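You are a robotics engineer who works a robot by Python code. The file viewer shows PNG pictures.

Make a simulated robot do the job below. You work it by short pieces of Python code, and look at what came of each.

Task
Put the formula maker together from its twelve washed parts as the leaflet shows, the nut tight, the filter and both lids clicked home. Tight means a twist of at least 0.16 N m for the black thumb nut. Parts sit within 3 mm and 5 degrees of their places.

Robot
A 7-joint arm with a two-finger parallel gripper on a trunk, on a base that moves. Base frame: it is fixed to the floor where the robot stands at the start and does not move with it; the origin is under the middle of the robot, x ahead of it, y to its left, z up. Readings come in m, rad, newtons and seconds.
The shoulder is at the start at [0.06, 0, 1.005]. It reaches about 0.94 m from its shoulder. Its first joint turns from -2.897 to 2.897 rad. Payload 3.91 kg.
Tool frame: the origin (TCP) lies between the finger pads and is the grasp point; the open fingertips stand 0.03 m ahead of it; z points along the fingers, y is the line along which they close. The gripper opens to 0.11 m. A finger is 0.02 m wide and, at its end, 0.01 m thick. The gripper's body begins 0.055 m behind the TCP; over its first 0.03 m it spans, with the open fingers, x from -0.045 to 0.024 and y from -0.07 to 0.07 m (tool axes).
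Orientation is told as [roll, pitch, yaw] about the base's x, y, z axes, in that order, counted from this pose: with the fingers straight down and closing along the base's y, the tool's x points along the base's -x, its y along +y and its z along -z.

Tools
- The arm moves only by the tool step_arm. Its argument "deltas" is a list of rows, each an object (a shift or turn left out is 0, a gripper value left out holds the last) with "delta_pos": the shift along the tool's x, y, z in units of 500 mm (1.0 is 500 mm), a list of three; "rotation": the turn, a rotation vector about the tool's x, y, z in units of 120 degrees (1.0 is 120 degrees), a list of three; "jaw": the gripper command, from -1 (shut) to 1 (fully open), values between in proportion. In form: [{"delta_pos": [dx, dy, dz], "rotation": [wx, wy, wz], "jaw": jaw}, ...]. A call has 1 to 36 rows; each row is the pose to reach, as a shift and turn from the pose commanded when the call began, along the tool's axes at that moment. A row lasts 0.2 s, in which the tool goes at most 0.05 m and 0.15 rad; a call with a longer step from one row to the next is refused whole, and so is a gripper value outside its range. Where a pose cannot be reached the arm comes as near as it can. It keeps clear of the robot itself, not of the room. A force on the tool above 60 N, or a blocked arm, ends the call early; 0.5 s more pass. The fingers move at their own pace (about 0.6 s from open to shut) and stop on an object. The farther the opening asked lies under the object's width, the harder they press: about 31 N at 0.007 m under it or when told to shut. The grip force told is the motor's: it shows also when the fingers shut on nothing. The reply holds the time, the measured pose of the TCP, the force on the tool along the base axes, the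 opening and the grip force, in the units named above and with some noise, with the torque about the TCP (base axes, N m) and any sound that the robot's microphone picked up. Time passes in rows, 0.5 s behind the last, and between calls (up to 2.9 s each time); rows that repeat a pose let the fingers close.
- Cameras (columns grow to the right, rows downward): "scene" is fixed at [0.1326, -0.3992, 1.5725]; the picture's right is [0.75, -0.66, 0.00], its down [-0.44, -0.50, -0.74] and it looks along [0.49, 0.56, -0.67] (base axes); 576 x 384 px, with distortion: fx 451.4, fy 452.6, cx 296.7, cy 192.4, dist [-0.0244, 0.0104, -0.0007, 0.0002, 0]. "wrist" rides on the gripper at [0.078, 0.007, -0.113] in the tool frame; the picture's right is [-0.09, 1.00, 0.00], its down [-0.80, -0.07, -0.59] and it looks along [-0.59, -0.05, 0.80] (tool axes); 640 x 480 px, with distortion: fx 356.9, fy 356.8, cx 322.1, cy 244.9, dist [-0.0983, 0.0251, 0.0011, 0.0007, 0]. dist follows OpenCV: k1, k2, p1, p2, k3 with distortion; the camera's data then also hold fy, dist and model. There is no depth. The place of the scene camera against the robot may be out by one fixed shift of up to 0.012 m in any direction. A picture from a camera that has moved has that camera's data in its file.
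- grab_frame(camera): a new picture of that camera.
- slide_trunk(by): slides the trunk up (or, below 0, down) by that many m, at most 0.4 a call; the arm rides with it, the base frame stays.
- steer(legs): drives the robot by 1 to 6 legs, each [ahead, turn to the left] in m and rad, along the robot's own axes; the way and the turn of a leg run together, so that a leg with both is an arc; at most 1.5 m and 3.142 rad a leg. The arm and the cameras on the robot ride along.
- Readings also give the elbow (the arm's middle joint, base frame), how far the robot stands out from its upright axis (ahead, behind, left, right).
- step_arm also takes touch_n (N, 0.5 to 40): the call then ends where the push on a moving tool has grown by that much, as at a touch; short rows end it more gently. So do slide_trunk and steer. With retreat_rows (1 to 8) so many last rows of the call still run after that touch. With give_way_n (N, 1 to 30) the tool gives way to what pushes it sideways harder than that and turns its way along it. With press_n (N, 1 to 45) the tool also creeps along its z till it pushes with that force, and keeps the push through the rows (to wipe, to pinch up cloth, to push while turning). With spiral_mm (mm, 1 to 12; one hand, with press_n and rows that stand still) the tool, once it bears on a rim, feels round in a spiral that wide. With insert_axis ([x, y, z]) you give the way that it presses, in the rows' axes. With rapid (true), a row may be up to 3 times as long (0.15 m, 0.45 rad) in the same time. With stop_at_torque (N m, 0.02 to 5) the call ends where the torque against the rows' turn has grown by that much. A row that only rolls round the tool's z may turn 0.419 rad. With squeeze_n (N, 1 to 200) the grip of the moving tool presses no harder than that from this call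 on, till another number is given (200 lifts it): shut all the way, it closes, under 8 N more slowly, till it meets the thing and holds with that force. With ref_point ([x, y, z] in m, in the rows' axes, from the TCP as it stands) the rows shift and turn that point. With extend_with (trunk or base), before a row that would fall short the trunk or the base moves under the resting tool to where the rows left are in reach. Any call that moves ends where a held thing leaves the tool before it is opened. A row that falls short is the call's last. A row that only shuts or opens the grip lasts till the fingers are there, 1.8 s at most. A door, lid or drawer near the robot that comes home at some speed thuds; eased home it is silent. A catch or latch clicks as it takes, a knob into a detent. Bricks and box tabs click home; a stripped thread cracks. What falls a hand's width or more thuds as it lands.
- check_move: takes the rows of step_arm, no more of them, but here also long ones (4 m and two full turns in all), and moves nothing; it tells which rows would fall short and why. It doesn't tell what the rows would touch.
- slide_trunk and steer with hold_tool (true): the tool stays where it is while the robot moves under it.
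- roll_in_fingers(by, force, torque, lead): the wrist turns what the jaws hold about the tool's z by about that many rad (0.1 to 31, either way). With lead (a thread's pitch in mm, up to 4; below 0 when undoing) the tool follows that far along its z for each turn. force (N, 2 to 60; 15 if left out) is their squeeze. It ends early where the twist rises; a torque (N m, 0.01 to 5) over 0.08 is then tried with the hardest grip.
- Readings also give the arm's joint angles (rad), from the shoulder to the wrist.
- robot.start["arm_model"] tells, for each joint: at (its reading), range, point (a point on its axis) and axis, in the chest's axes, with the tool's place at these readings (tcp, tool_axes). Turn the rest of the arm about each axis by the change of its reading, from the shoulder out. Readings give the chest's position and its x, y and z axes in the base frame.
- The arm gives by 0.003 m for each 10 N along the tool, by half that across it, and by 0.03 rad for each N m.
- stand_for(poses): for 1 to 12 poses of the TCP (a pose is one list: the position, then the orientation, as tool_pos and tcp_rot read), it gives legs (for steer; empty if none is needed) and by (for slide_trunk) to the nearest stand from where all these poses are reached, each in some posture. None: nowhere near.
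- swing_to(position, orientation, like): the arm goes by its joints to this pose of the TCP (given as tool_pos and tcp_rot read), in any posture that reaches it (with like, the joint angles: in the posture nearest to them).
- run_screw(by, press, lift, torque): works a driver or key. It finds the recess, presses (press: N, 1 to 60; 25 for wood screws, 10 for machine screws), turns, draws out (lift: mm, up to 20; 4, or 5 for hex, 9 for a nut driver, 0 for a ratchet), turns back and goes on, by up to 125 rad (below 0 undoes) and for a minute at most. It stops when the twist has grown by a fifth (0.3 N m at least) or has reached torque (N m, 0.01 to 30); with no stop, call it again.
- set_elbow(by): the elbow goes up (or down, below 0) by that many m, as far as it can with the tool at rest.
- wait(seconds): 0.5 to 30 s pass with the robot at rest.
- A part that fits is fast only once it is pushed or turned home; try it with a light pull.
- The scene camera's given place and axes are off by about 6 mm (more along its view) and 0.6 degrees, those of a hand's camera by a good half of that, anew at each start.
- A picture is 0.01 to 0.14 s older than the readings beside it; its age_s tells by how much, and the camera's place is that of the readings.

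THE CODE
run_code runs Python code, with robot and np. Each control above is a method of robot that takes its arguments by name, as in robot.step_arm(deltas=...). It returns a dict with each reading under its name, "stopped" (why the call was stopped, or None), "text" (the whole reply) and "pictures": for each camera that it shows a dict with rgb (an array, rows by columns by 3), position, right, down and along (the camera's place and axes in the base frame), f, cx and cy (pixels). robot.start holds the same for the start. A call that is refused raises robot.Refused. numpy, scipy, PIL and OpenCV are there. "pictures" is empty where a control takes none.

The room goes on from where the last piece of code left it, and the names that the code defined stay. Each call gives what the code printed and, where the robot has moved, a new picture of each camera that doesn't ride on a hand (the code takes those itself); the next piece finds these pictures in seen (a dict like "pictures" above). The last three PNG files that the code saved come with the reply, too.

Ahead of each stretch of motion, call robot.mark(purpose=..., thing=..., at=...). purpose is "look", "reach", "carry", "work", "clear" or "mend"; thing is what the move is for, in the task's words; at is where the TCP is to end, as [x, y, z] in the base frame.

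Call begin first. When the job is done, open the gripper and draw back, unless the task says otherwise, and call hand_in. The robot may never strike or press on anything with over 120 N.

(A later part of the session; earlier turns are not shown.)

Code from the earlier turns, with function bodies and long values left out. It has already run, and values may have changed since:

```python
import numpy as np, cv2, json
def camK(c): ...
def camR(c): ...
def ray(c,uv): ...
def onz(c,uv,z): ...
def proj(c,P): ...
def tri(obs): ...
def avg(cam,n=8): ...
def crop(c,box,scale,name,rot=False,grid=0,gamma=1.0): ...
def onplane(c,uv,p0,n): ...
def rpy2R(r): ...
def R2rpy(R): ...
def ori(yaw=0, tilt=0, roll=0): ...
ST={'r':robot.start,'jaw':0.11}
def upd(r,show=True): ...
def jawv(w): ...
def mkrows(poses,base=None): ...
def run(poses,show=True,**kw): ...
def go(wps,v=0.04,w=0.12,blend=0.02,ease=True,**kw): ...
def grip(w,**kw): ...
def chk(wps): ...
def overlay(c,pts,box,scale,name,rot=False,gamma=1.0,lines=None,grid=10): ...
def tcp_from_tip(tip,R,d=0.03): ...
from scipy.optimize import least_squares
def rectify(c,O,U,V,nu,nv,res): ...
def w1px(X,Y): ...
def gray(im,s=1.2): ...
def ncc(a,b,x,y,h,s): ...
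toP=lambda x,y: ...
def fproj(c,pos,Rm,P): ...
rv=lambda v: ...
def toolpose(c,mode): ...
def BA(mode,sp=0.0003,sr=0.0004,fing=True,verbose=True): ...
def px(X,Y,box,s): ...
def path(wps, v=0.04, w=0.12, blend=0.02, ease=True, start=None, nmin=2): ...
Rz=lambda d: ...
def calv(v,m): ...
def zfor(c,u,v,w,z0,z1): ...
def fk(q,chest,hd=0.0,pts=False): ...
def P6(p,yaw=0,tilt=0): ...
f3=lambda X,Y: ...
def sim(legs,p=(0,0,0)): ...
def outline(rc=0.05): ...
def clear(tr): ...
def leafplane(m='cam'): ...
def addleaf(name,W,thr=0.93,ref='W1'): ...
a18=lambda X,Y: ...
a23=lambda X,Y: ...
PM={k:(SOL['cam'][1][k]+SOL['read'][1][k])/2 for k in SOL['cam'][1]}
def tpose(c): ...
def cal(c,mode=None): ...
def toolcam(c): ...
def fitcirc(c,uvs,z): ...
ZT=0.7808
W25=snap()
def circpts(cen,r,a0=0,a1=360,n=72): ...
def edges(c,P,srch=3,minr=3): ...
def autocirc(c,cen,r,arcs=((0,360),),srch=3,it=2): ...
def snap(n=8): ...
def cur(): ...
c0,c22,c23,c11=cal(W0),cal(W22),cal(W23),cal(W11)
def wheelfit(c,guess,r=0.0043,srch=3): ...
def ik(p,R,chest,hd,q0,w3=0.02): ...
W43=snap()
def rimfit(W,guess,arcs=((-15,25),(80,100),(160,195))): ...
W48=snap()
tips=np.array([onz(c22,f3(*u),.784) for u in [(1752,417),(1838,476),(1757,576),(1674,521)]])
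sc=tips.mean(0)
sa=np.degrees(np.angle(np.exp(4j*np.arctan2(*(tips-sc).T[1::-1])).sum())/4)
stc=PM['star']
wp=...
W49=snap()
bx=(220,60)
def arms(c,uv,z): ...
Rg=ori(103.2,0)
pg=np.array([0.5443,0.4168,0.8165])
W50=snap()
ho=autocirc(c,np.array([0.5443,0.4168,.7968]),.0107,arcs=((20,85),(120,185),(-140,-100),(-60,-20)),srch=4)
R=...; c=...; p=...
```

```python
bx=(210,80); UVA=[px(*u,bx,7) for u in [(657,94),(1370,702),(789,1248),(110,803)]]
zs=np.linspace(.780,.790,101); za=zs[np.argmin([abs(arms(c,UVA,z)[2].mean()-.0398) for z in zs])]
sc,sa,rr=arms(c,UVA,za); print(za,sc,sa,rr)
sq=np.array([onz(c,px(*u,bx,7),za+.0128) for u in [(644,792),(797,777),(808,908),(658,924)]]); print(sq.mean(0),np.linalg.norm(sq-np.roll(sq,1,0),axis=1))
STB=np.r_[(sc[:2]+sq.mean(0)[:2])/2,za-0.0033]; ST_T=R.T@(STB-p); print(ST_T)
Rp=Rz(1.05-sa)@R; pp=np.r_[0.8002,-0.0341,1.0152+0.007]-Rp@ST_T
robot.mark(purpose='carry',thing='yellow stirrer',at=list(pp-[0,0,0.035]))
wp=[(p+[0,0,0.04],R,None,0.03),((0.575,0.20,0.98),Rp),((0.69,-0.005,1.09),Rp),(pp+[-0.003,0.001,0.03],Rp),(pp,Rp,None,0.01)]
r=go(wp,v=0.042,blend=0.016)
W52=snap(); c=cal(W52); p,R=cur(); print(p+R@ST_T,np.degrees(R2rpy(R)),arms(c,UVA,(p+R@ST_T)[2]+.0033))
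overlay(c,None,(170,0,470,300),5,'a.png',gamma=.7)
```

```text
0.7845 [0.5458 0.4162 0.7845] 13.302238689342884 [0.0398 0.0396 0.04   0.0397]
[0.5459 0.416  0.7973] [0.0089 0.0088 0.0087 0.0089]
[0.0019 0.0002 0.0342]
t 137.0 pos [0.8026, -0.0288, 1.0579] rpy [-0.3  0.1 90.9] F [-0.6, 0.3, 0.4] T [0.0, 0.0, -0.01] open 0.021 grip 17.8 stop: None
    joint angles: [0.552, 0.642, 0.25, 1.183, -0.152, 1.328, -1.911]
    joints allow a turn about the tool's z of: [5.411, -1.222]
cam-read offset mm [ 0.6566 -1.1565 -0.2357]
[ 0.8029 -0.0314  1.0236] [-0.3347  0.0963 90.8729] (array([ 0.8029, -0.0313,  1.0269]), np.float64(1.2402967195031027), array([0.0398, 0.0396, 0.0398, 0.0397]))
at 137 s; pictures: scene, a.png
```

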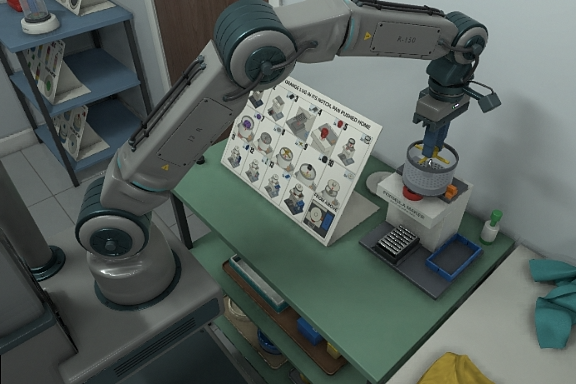

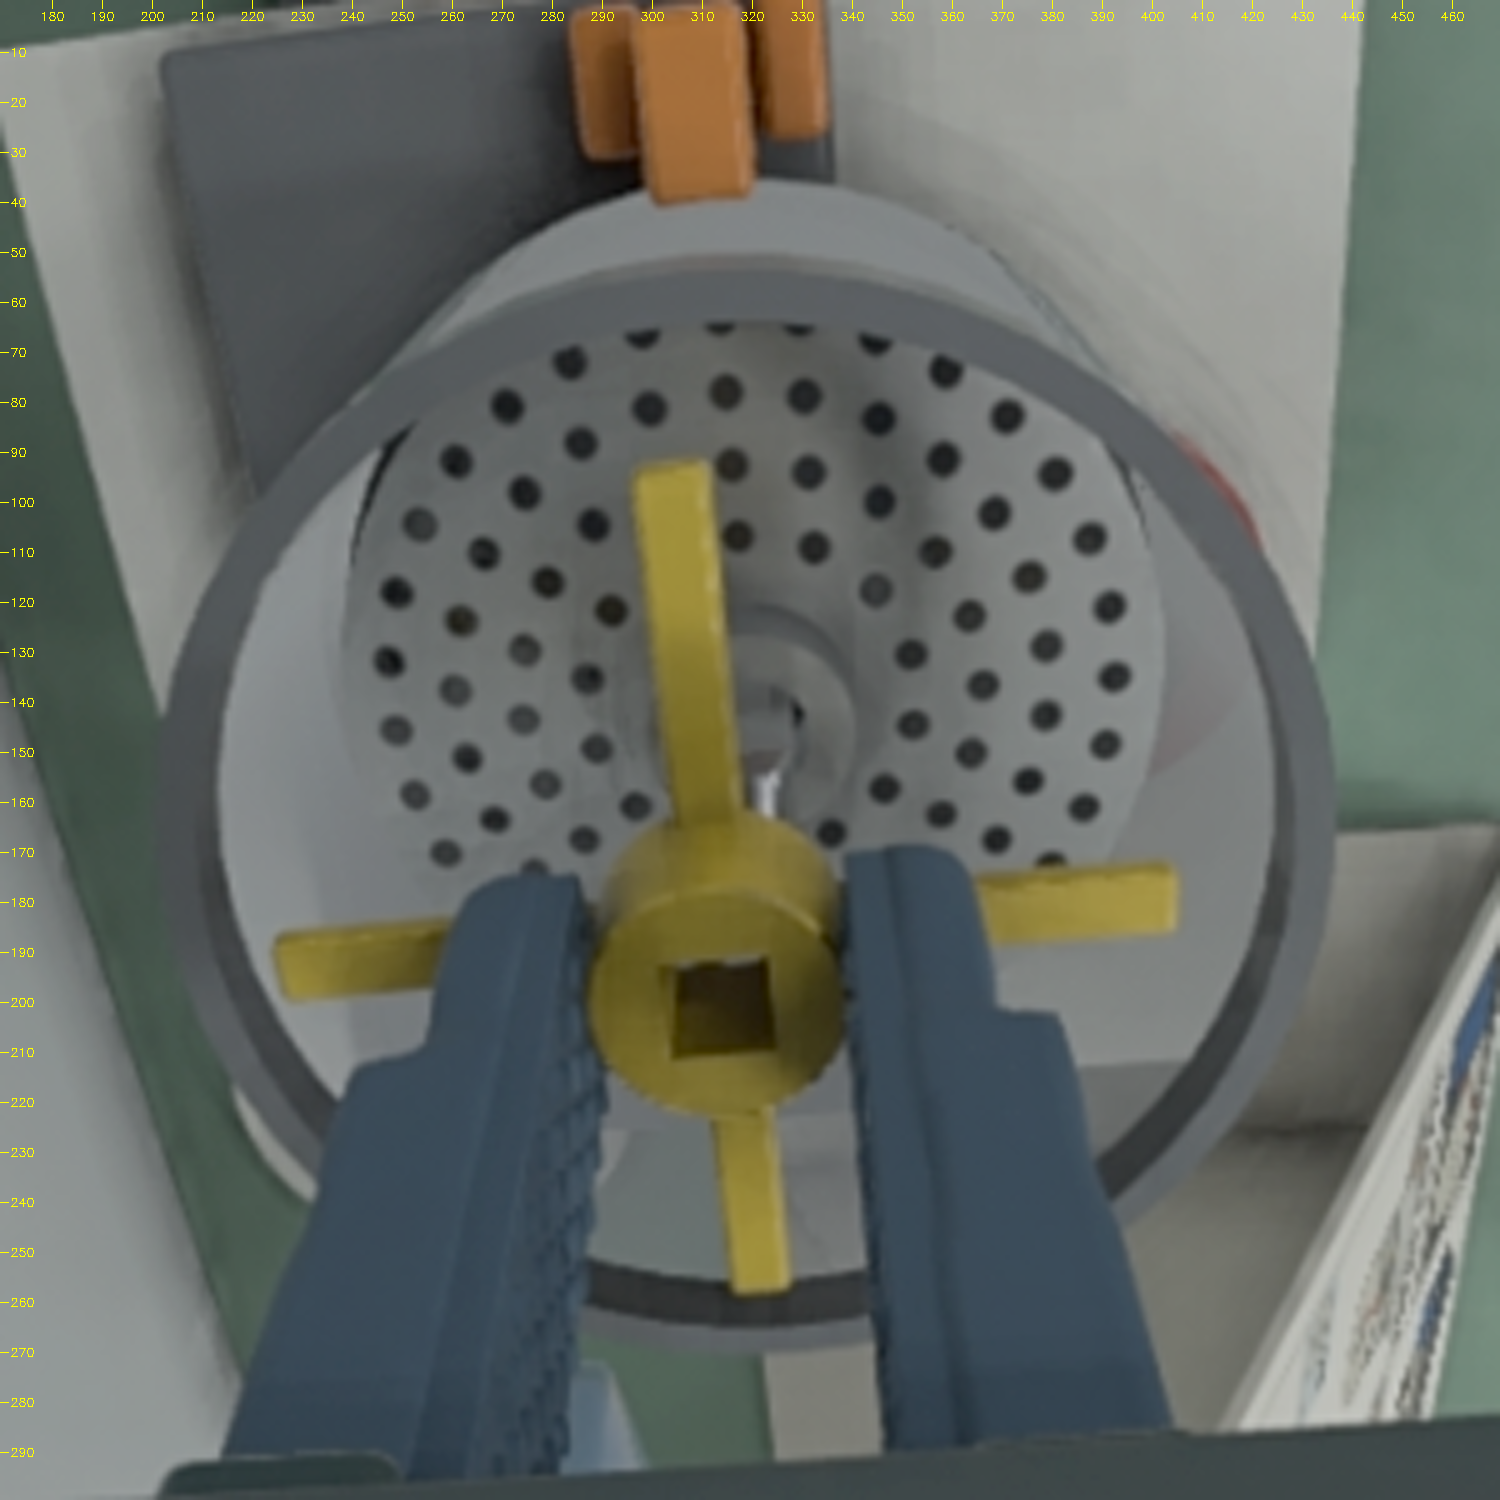

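```python
from scipy import ndimage as ndi
def dots(c,cen,rmax=0.042):
    g=c['rgb'].astype(np.float32).mean(2); bg=cv2.medianBlur(c['rgb'].mean(2).astype(np.uint8),21).astype(np.float32)
    m=g<0.62*bg; lab,n=ndi.label(m); out=[]
    for i,s in enumerate(ndi.find_objects(lab)):
        mm=lab[s]==i+1; h,w=mm.shape
        if not(4<=h<=11 and 4<=w<=11 and mm.mean()>.62 and .65<h/w<1.4): continue
        wgt=np.clip(0.75*bg[s]-g[s],0,None)*mm; yy,xx=np.mgrid[s]; uv=((xx*wgt).sum()/wgt.sum(),(yy*wgt).sum()/wgt.sum())
        if 0.013<np.linalg.norm(onz(c,uv,cen[2])[:2]-cen[:2])<rmax: out.append(uv)
    return out
c43=cal(W43); D=np.array([onz(c43,u,.784) for u in dots(c43,np.array([0.5577,0.2876,.784]))]); rr=np.linalg.norm(D[:,:2]-[0.5577,0.2876],axis=1)
RINGS=np.array([np.median(rr[abs(rr-a)<.003]) for a in (.018,.025,.032,.039)]); print(len(D),RINGS)
def discfit(c,guess):
    uv=dots(c,guess); rays=[ray(c,u) for u in uv]; o=rays[0][0]; Dd=np.array([r_[1] for r_ in rays])
    def f(x):
        P=o+Dd*((x[2]-o[2])/Dd[:,2])[:,None]; r_=np.linalg.norm(P[:,:2]-x[:2],axis=1); return r_-RINGS[np.abs(r_[:,None]-RINGS).argmin(1)]
    s=least_squares(f,guess,loss='soft_l1',f_scale=.0002,x_scale=.001); return s.x,len(uv),np.std(s.fun)
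print('ref W48',discfit(cal(W48),np.array([0.8002,-0.0341,.9763])))
df=discfit(c,np.array([0.8002,-0.0341,.9763])); print(df)
bx=(170,0); print('shaft',onz(c,px(756,752,bx,5),1.0025+df[0][2]-.9763)+[0,.004,0])
UVA2=[px(*u,bx,5) for u in [(671,463),(1178,900),(762,1294),(280,969)]]; print(arms(c,UVA2,(p+R@ST_T)[2]+.0033))
```

```text
83 [0.018  0.0251 0.0323 0.0395]
ref W48 (array([ 0.8002, -0.0346,  0.977 ]), 52, np.float64(0.00018252864798092103))
(array([ 0.8004, -0.0342,  0.9776]), 62, np.float64(0.00012589619602437573))
shaft [ 0.7995 -0.0348  1.0038]
(array([ 0.8029, -0.0314,  1.0269]), np.float64(1.0074029788466452), array([0.0399, 0.0395, 0.0403, 0.0395]))
at 137 s; pictures: none, as the robot has not moved
```

```python
q=p+[-0.0028,-0.003,-0.004]
r=go([(q,R)],v=0.003)
W53=snap(); c=cal(W53); p,R=cur()
df=discfit(c,df[0]); sb=p+R@ST_T; print(df,sb,(df[0]-sb)*1000)
```

```text
t 138.3 pos [0.8001, -0.0332, 1.055] rpy [-0.4  0.1 90.9] F [-0.4, 0.0, -0.7] T [0.02, 0.01, 0.01] open 0.021 grip 18.5 stop: None
    joint angles: [0.56, 0.637, 0.25, 1.199, -0.152, 1.316, -1.918]
    joints allow a turn about the tool's z of: [5.411, -1.222]
cam-read offset mm [-1.3715 -0.4105 -0.4053]
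(array([ 0.8001, -0.0354,  0.9772]), 53, np.float64(9.785802261072525e-05)) [ 0.7995 -0.0354  1.0206] [  0.6201   0.0267 -43.4111]
at 138 s; pictures: scene
```

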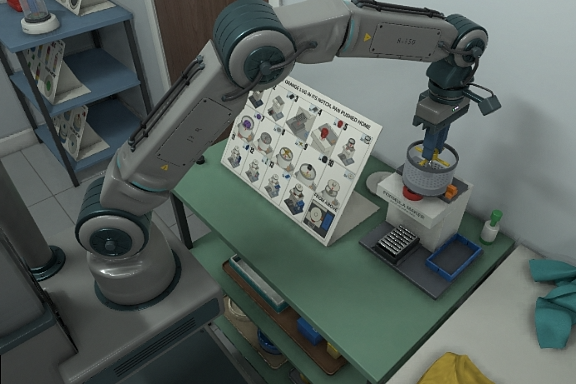

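```python
q=p+[0.0003,0,0]
r=go([(q+[0,0,-0.038],R,None,0.003)],v=0.003,blend=0.0005,ease=False,touch_n=4)
W54=snap(); c=cal(W54); p2,R=cur(); print(p2-p,p2+R@ST_T,discfit(c,df[0]))
crop(W54,(200,90,440,290),6,'a.png',gamma=.7,grid=10)
```

```text
t 141.4 pos [0.8013, -0.0321, 1.0221] rpy [-0.4  0.  90.9] F [-0.5, -0.1, 0.5] T [0.01, 0.01, 0.01] open 0.021 grip 18.6 stop: stopped in row 13: the force on the tool changed by as much as was asked; the commanded pose now lies on the row's line, as far along as the tool got
    joint angles: [0.562, 0.66, 0.246, 1.255, -0.157, 1.239, -1.913]
    joints allow a turn about the tool's z of: [5.411, -1.222]
    stopped in row 13: the force on the tool changed by as much as was asked; the commanded pose now lies on the row's line, as far along as the tool got
cam-read offset mm [-2.5247 -0.0774  1.4542]
[ 0.0006  0.0013 -0.032 ] [ 0.8001 -0.0341  0.9887] (array([ 0.8001, -0.0334,  0.9779]), 45, np.float64(0.00010974461462084338))
at 141 s; pictures: scene, a.png
```

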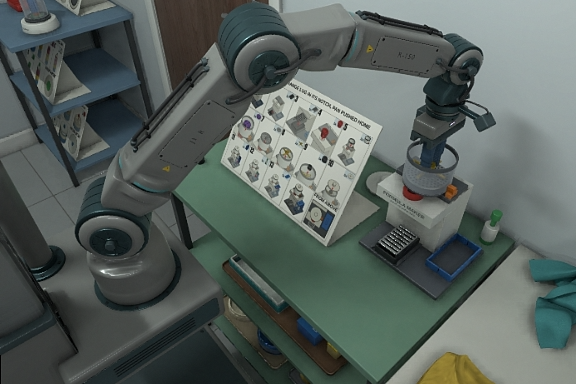

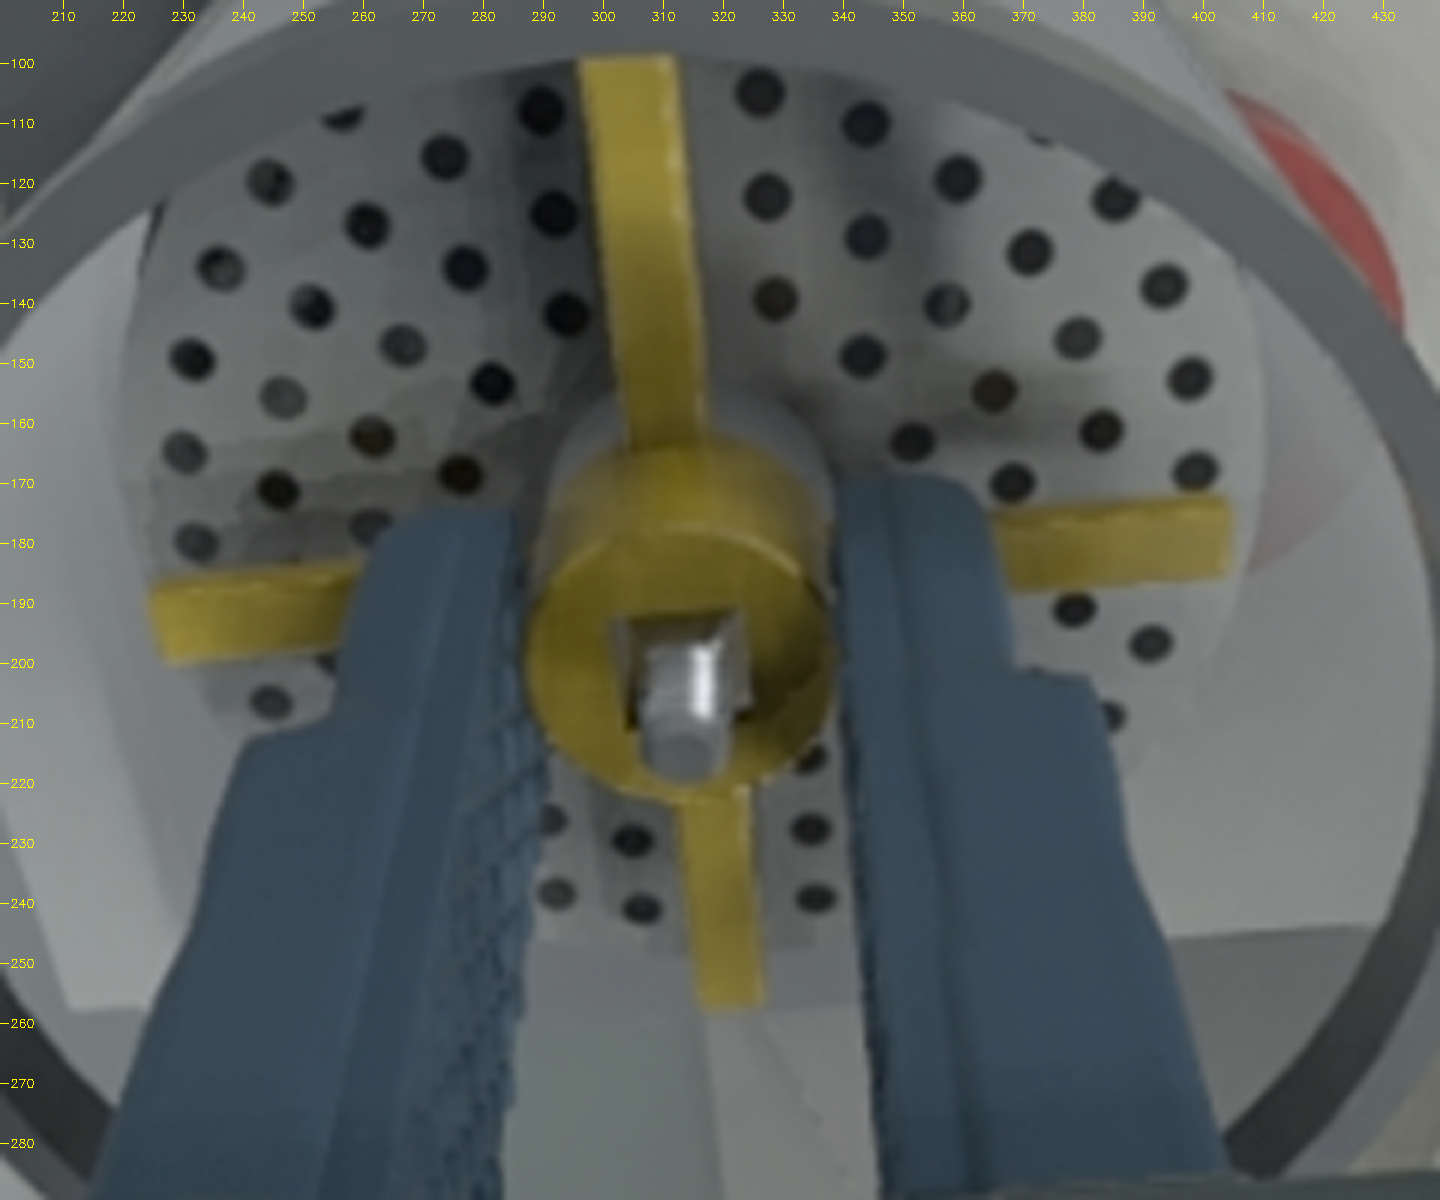

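```python
p,R=cur()
robot.mark(purpose='clear',thing='yellow stirrer',at=list(p+[0,0,0.055]))
r=run([(p,R,0.046)]*2,show=False)
W55=snap()
nt=PM['nut']; Rg=ori(91,0)
robot.mark(purpose='reach',thing='black thumb nut',at=list(nt+[0,0,0.02]))
wp=[(p+[0,0,0.058],R,None,0.025),((0.67,0.06,1.075),Rg),((0.585,0.42,0.97),Rg),(nt+[0,0,0.09],Rg),(nt+[0,0,0.058],Rg,None,0.02)]
r=go(wp,v=0.044,blend=0.014)
W56=snap()
crop(W56,(260,110,380,220),10,'a.png',gamma=.5,grid=10)
```

```text
cam-read offset mm [-2.5622  0.032   1.4586]
t 147.1 pos [0.5771, 0.5354, 0.8511] rpy [ 0.3  0.3 90.9] F [0.5, -0.4, -0.1] T [-0.02, -0.03, 0.0] open 0.046 grip 0.0 stop: None
    joint angles: [-0.419, 0.607, 0.457, 1.998, -0.438, 0.637, -0.435]
    joints allow a turn about the tool's z of: [4.712, -3.142]
cam-read offset mm [-1.2142  0.402   0.4873]
at 147 s; pictures: scene, a.png
```

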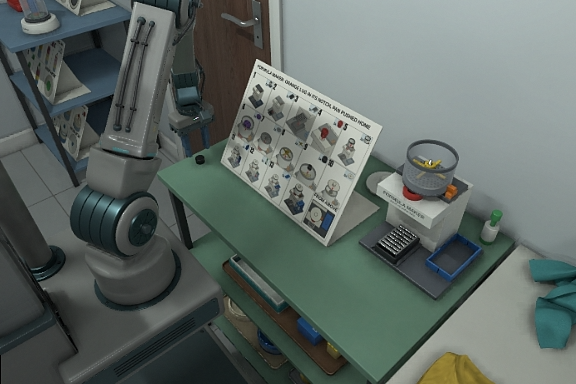

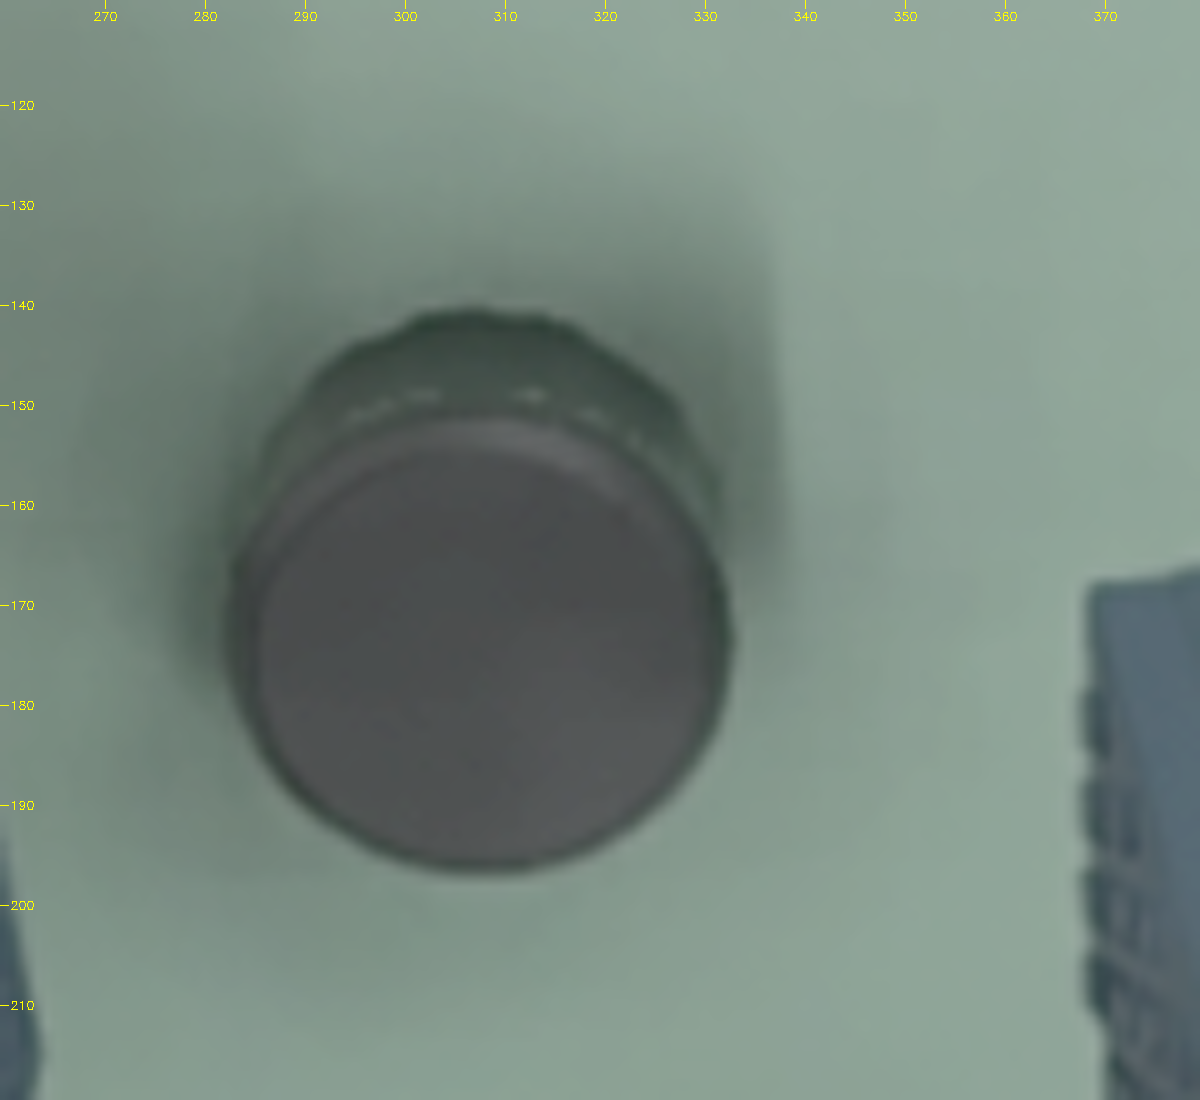

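```python
c=cal(W56); p,R=cur(); bx=(260,110); print(p,np.degrees(R2rpy(R)))
UT=[px(*u,bx,10) for u in [(258,660),(480,449),(330,505),(630,503),(708,655),(490,862),(330,808),(650,795)]]
UO=[px(*u,bx,10) for u in [(224,650),(736,640),(490,879),(310,820),(672,802),(250,745),(718,730)]]
for z in (.795,.7965,.798): print(fitcirc(c,UT,z),fitcirc(c,UO,z-.0025))
UB=[px(*u,bx,10) for u in [(470,307),(560,317),(400,328),(330,358),(670,392),(262,455),(712,470)]]
print(fitcirc(c,UB,ZT)); print('near foot',onz(c,px(480,307,bx,10),ZT))
c25=cal(W25); print('W25',tri([(c25,px(102,312,(0,0),2)),(c,px(483,657,bx,10))]))
crop(W25,(20,115,100,185),14,'a.png',gamma=.5,grid=10)
```

```text
[0.5765 0.5356 0.8513] [ 0.2666  0.3205 90.9535]
(array([0.5801, 0.5402, 0.795 ]), np.float64(0.011397011583769552), np.float64(6.152545104433569e-05)) (array([0.5804, 0.5409, 0.7925]), np.float64(0.013110646976408421), np.float64(4.5066287615961706e-05))
(array([0.58  , 0.5395, 0.7965]), np.float64(0.011293675209816738), np.float64(6.096760156158705e-05)) (array([0.5803, 0.5402, 0.794 ]), np.float64(0.012993542754323363), np.float64(4.466375579853057e-05))
(array([0.5799, 0.5388, 0.798 ]), np.float64(0.011190338835881764), np.float64(6.0409752078878264e-05)) (array([0.5802, 0.5395, 0.7955]), np.float64(0.012876438532193273), np.float64(4.426122398115017e-05))
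(array([0.5801, 0.5394, 0.7808]), np.float64(0.012653834119215116), np.float64(0.00014021545246829125))
near foot [0.5794 0.5267 0.7808]
W25 (array([0.5796, 0.5415, 0.7929]), [0.9, 0.9])
at 147 s; pictures: a.png
```

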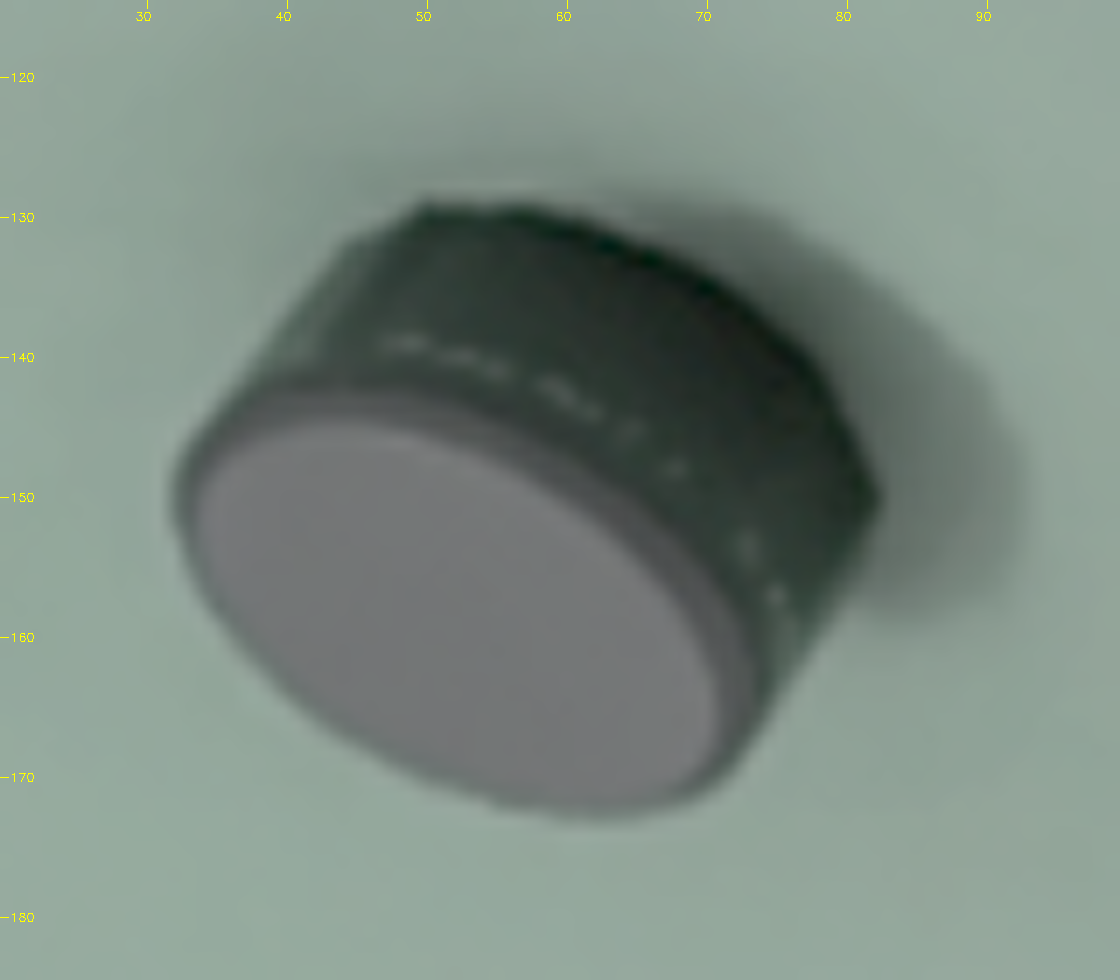

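```python
Rg=ori(91,0); pg=np.array([0.5802,0.5397,0.8132])
r=go([(pg,Rg)],v=0.012)
W57=snap(); c=cal(W57); p,R=cur()
o=autocirc(c,np.array([0.5802,0.5398,.7945]),.0129,arcs=((0,180),),srch=5); print(o[:3],p,np.degrees(R2rpy(R)),R.T@(o[0]-p))
overlay(c,None,(250,140,390,250),9,'a.png',gamma=.5,lines=[circpts(*o[:2]),circpts(o[0]*[1,1,0]+[0,0,ZT],.0128)])
```

```text
t 148.6 pos [0.5811, 0.5406, 0.8144] rpy [ 0.  -0.3 91.4] F [0.0, 0.1, -0.4] T [0.02, 0.0, 0.0] open 0.046 grip 0.0 stop: None
    joint angles: [-0.461, 0.688, 0.408, 1.984, -0.489, 0.562, -0.401]
    joints allow a turn about the tool's z of: [4.712, -3.142]
cam-read offset mm [0.2232 0.6544 0.6996]
(array([0.5805, 0.5405, 0.7945]), np.float64(0.012915299084645834), np.float64(6.402198513651462e-05)) [0.5812 0.5409 0.8147] [ 0.029  -0.2185 91.5075] [0.0005 0.0007 0.0202]
at 149 s; pictures: scene, a.png
```

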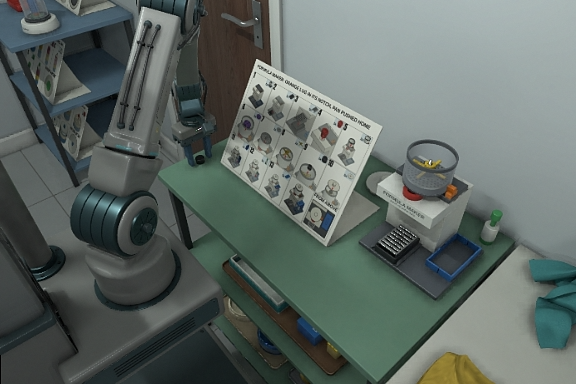

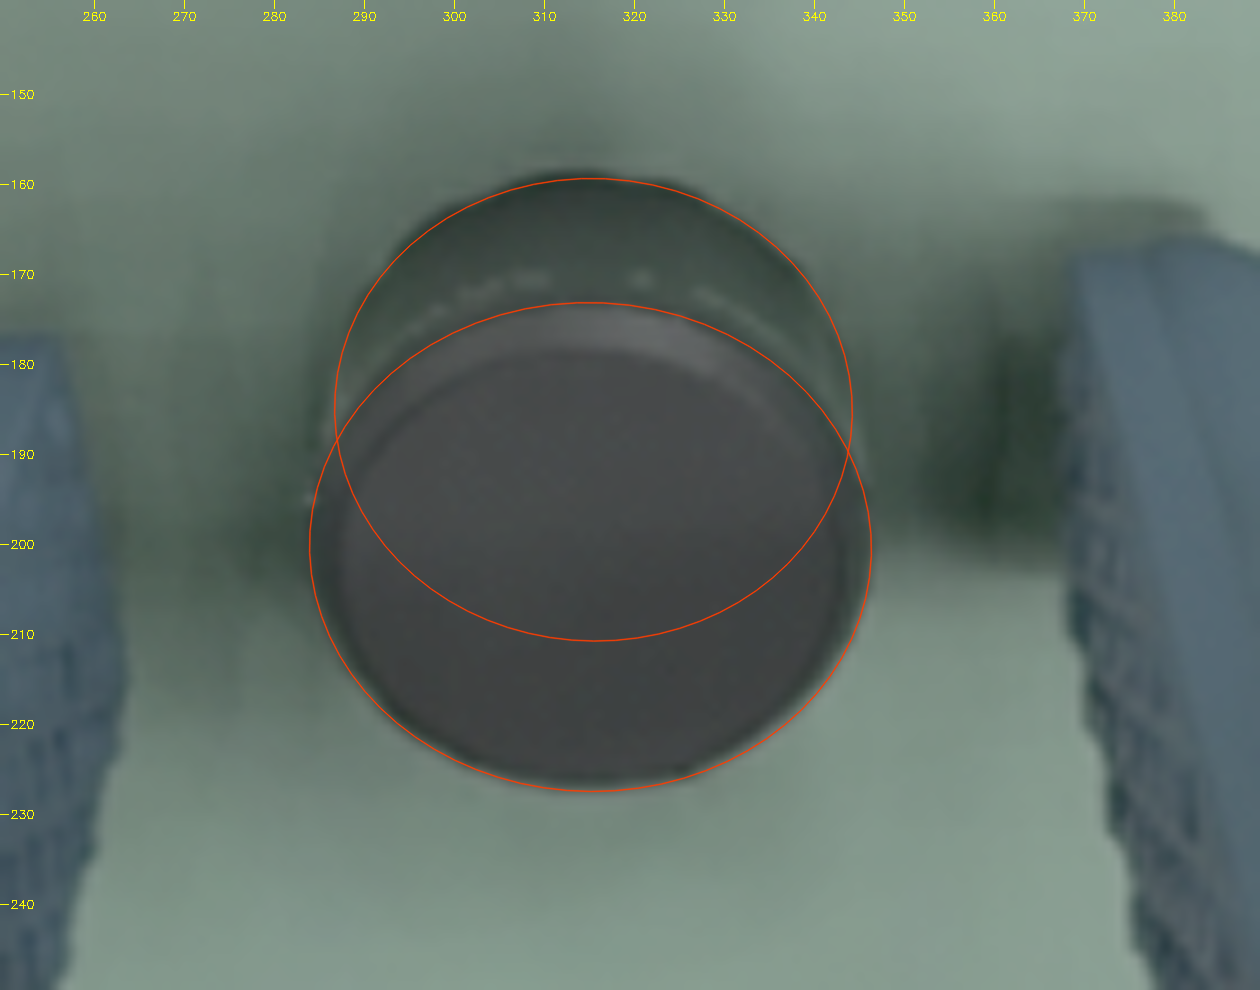

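```python
r=grip(0.0,squeeze_n=22)
W58=snap(); c=cal(W58); p,R=cur()
o=autocirc(c,o[0],.0129,arcs=((35,145),),srch=3); UB=edges(c,circpts(o[0]*[1,1,0]+[0,0,ZT],.013,215,325,20),3); print(o[:3],fitcirc(c,UB,ZT))
NUT_T=R.T@(np.r_[o[0][:2],ZT]-p); print(NUT_T)
if 0.022<r['opening']<0.028:
    NUT_T=np.array([0.0005,0,NUT_T[2]])
    Rp=R.copy(); pp=np.r_[0.8002,-0.0343,1.0155+0.007]-Rp@NUT_T
    robot.mark(purpose='carry',thing='black thumb nut',at=list(pp-[0,0,0.012]))
    wp=[(p+[0,0,0.04],R,None,0.03),((0.585,0.28,0.98),Rp),((0.69,0.0,1.09),Rp),(pp+[-0.003,0.001,0.03],Rp),(pp,Rp,None,0.01)]
    r=go(wp,v=0.044,blend=0.016)
    W59=snap(); c=cal(W59); p,R=cur(); df=discfit(c,np.array([.8001,-.0343,.9775])); print(df,p+R@NUT_T,np.degrees(R2rpy(R)))
    crop(W59,(220,70,420,250),7,'a.png',gamma=.6,grid=10)
```

```text
t 149.5 pos [0.5813, 0.541, 0.8142] rpy [ 0.  -0.3 91.4] F [1.5, 0.3, 0.1] T [-0.02, 0.03, 0.03] open 0.0251 grip 20.6 stop: None
    mean force: [-0.02, -0.31, 0.37]
    joint angles: [-0.461, 0.689, 0.407, 1.983, -0.489, 0.562, -0.401]
    joints allow a turn about the tool's z of: [4.712, -3.142]
cam-read offset mm [0.2364 0.7177 0.7743]
(array([0.5815, 0.5412, 0.7945]), np.float64(0.012516577166618378), np.float64(6.0536742011447495e-05)) (array([0.5816, 0.5402, 0.7808]), np.float64(0.012608907718267039), np.float64(0.00011081859282622169))
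[ 0.0003 -0.0001  0.0338]
t 154.4 pos [0.7979, -0.0358, 1.0561] rpy [ 0.  -0.3 91.4] F [-0.4, 0.1, -0.3] T [0.0, -0.01, 0.0] open 0.0248 grip 20.4 stop: None
    joint angles: [0.592, 0.641, 0.297, 1.194, -0.178, 1.332, -1.915]
    joints allow a turn about the tool's z of: [5.411, -1.222]
cam-read offset mm [-1.8201  0.0055  0.1105]
(array([ 0.8003, -0.035 ,  0.9768]), 42, np.float64(7.751784279607937e-05)) [ 0.797  -0.0362  1.0224] [ 0.0252 -0.1858 91.3847]
at 154 s; pictures: scene, a.png
```

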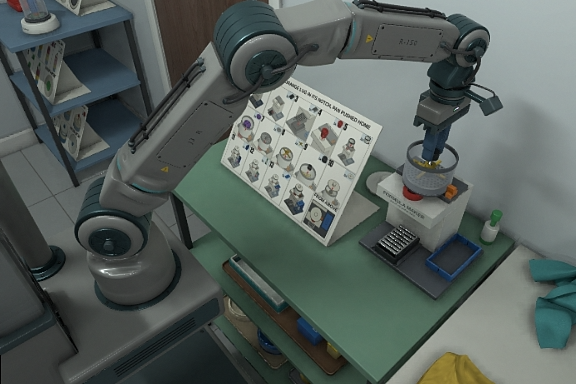

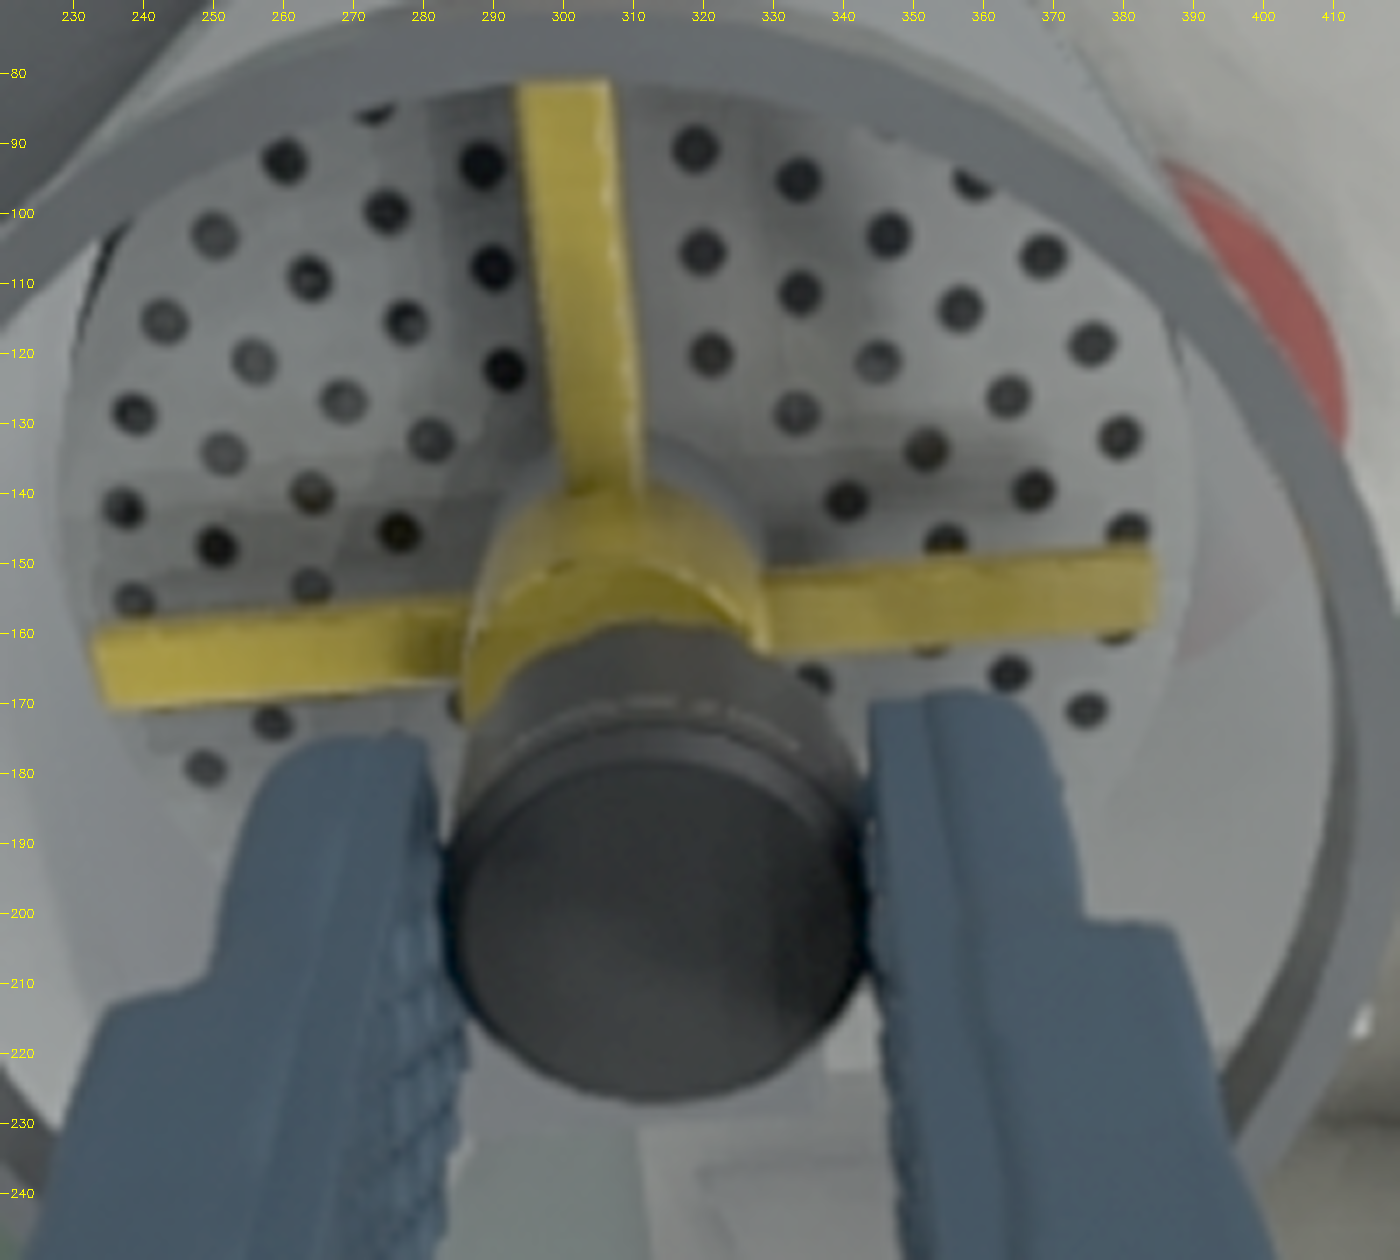

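```python
nb=p+R@NUT_T; tgt=df[0]+[-0.0002,-0.0003,0]
q=p+np.r_[(tgt-nb)[:2],-0.004]
r=go([(q,R)],v=0.003)
W60=snap(); c=cal(W60); p,R=cur(); df=discfit(c,df[0]); nb=p+R@NUT_T; print(df,nb,(df[0]-nb)*1000)
hb=autocirc(c,df[0]+[0,0,.0265],.0108,arcs=((-150,-105),(-75,-30)),srch=2); print('star hub',hb[:3])
```

```text
t 155.4 pos [0.8002, -0.0329, 1.052] rpy [ 0.  -0.3 91.4] F [-0.2, 0.2, 1.2] T [-0.01, -0.01, 0.01] open 0.0248 grip 19.4 stop: None
    joint angles: [0.586, 0.649, 0.295, 1.19, -0.18, 1.328, -1.911]
    joints allow a turn about the tool's z of: [5.411, -1.222]
cam-read offset mm [-0.5474 -1.1577  3.0145]
(array([ 0.8007, -0.0339,  0.9774]), 44, np.float64(9.290263499558962e-05)) [ 0.7999 -0.0338  1.0197] [  0.7181  -0.0586 -42.2907]
star hub (array([ 0.8009, -0.0361,  1.0039]), np.float64(0.009146330475220623), np.float64(0.0002711660652212139))
at 155 s; pictures: scene
```

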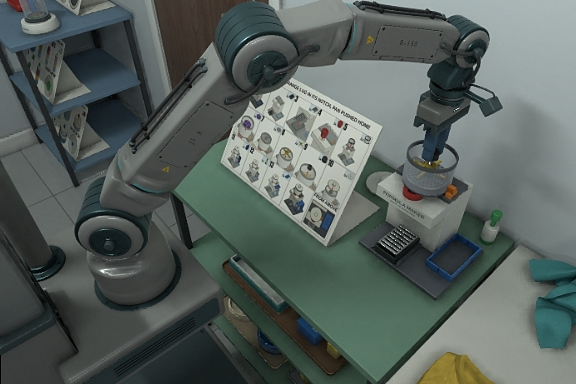

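```python
q=p+[0.0005,-0.0003,0]
r=go([(q+[0,0,-0.018],R,None,0.002)],v=0.002,blend=0.0005,ease=False,touch_n=3)
W61=snap(); c=cal(W61); p,R=cur(); df=discfit(c,df[0]); nb=p+R@NUT_T; print(df,nb,(df[0]-nb)*1000)
crop(W61,(240,100,400,250),7,'a.png',gamma=.6,grid=10)
```

```text
t 157.2 pos [0.8009, -0.0338, 1.0458] rpy [ 0.  -0.3 91.4] F [0.2, 0.9, 0.5] T [0.03, -0.02, 0.0] open 0.0248 grip 20.0 stop: stopped in row 7: the force on the tool changed by as much as was asked; the commanded pose now lies on the row's line, as far along as the tool got
    joint angles: [0.586, 0.656, 0.295, 1.201, -0.182, 1.312, -1.909]
    joints allow a turn about the tool's z of: [5.411, -1.222]
    stopped in row 7: the force on the tool changed by as much as was asked; the commanded pose now lies on the row's line, as far along as the tool got
cam-read offset mm [-1.556   0.1597  1.3469]
(array([ 0.8   , -0.0342,  0.9776]), 45, np.float64(0.0007851087987681447)) [ 0.8001 -0.0341  1.0127] [ -0.1577  -0.1093 -35.0558]
at 157 s; pictures: scene, a.png
```

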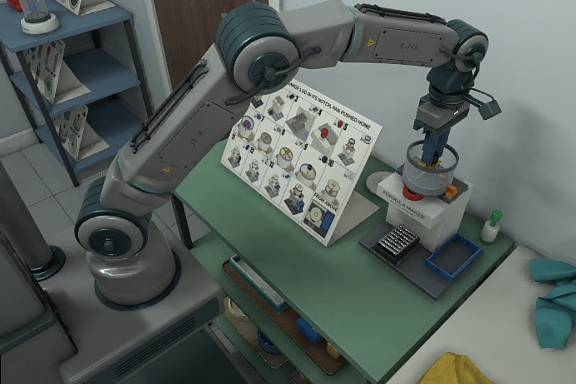

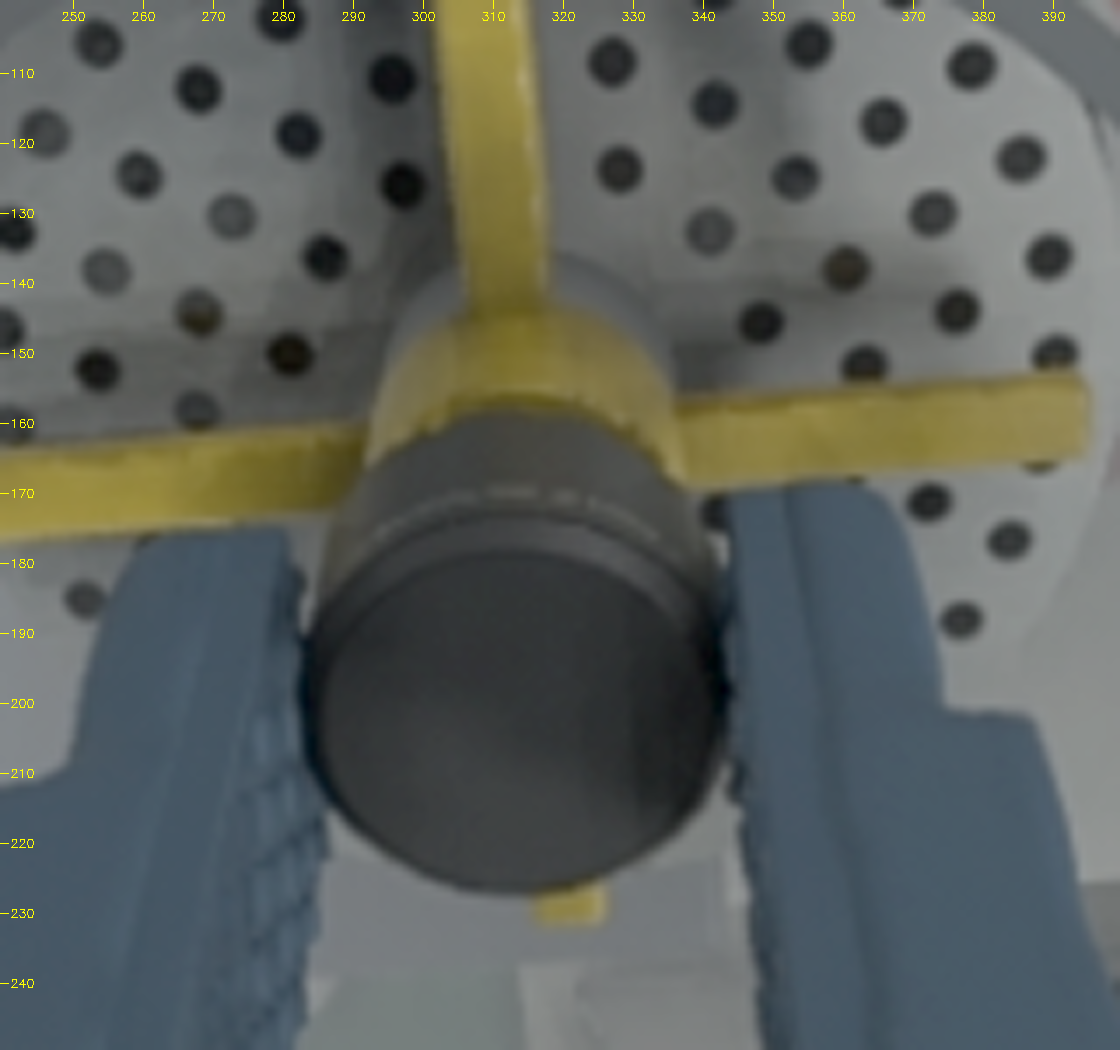

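```python
robot.mark(purpose='work',thing='black thumb nut (screw on)',at=list(p-[0,0,0.008]))
U120=np.radians(120)
angs=[0.12,0.4]+[0.4+0.39*k for k in range(1,11)]+[4.55,4.65]
rows=[{'rotation':[0,0,a/U120]} for a in angs]
r=upd(robot.step_arm(deltas=rows,press_n=4,stop_at_torque=0.12))
W62=snap(); c=cal(W62); p,R=cur(); df=discfit(c,df[0]); nb=p+R@NUT_T; print(df,nb,(df[0]-nb)*1000)
crop(W62,(240,100,400,250),7,'a.png',gamma=.6,grid=10)
```

```text
t 160.8 pos [0.799, -0.0337, 1.041] rpy [  -0.2    0.  -175.7] F [-3.4, 0.7, 4.3] T [0.0, 0.04, 0.03] open 0.0248 grip 20.0 stop: None
    joint angles: [0.045, 0.723, -0.674, 1.216, 0.44, 1.344, 2.363]
    joints allow a turn about the tool's z of: [0.873, -5.934]
cam-read offset mm [-0.2692  0.3263  0.5656]
(array([ 0.8004, -0.0335,  0.9773]), 37, np.float64(0.00020908498456216525)) [ 0.7994 -0.0334  1.0075] [  0.9767  -0.0193 -30.1839]
at 161 s; pictures: scene, a.png
```

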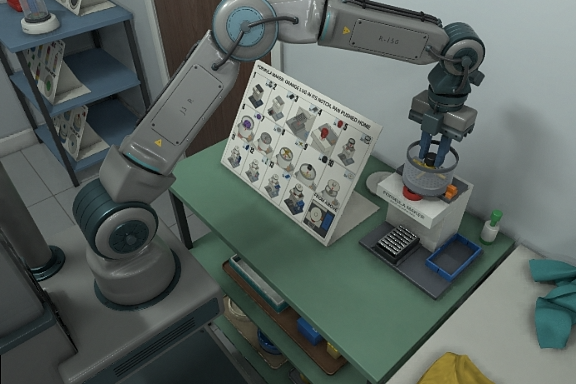

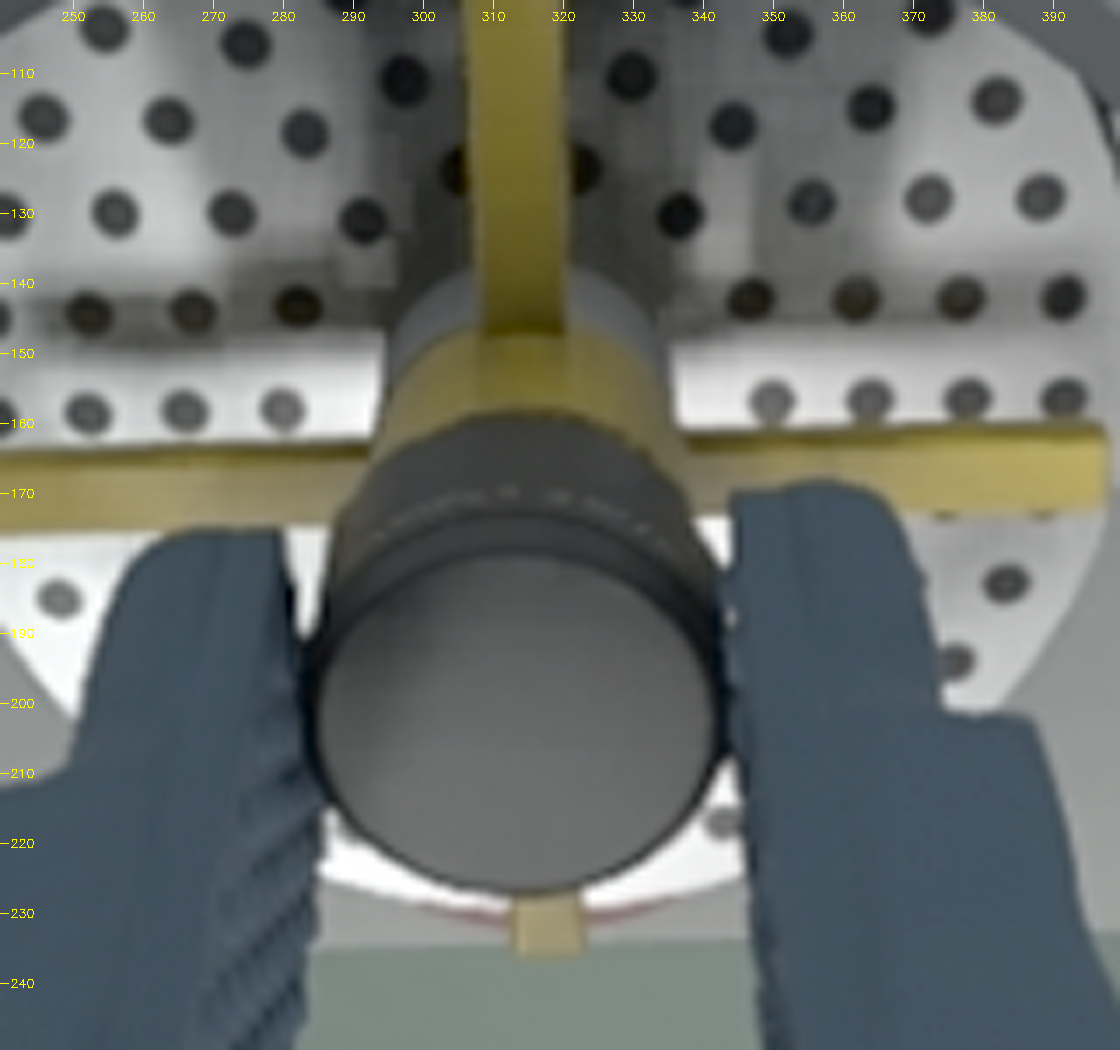

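```python
r=upd(robot.roll_in_fingers(by=19,force=15,torque=0.22,lead=1.25))
ST['jaw']=r['opening']
W63=snap(); c=cal(W63); p,R=cur(); df=discfit(c,df[0]); print(df,p)
crop(W63,(240,100,400,250),7,'a.png',gamma=.6,grid=10)
```

```text
t 223.4 pos [0.799, -0.0323, 1.0376] rpy [  0.2   0.6 175.1] F [1.1, -0.6, -0.8] T [-0.01, 0.0, -0.01] open 0.039 grip 0.1 stop: None
    mean force: [-0.03, 0.09, -0.04]
    joint angles: [0.042, 0.717, -0.668, 1.232, 0.435, 1.321, 2.527]
    fingers rolled: 19.007
    strokes: 7
cam-read offset mm [ 0.6872 -2.1302  1.6525]
(array([ 0.8002, -0.0336,  0.9781]), 36, np.float64(0.0005641114727649292)) [ 0.7993 -0.0334  1.0384]
at 223 s; pictures: scene, a.png
```

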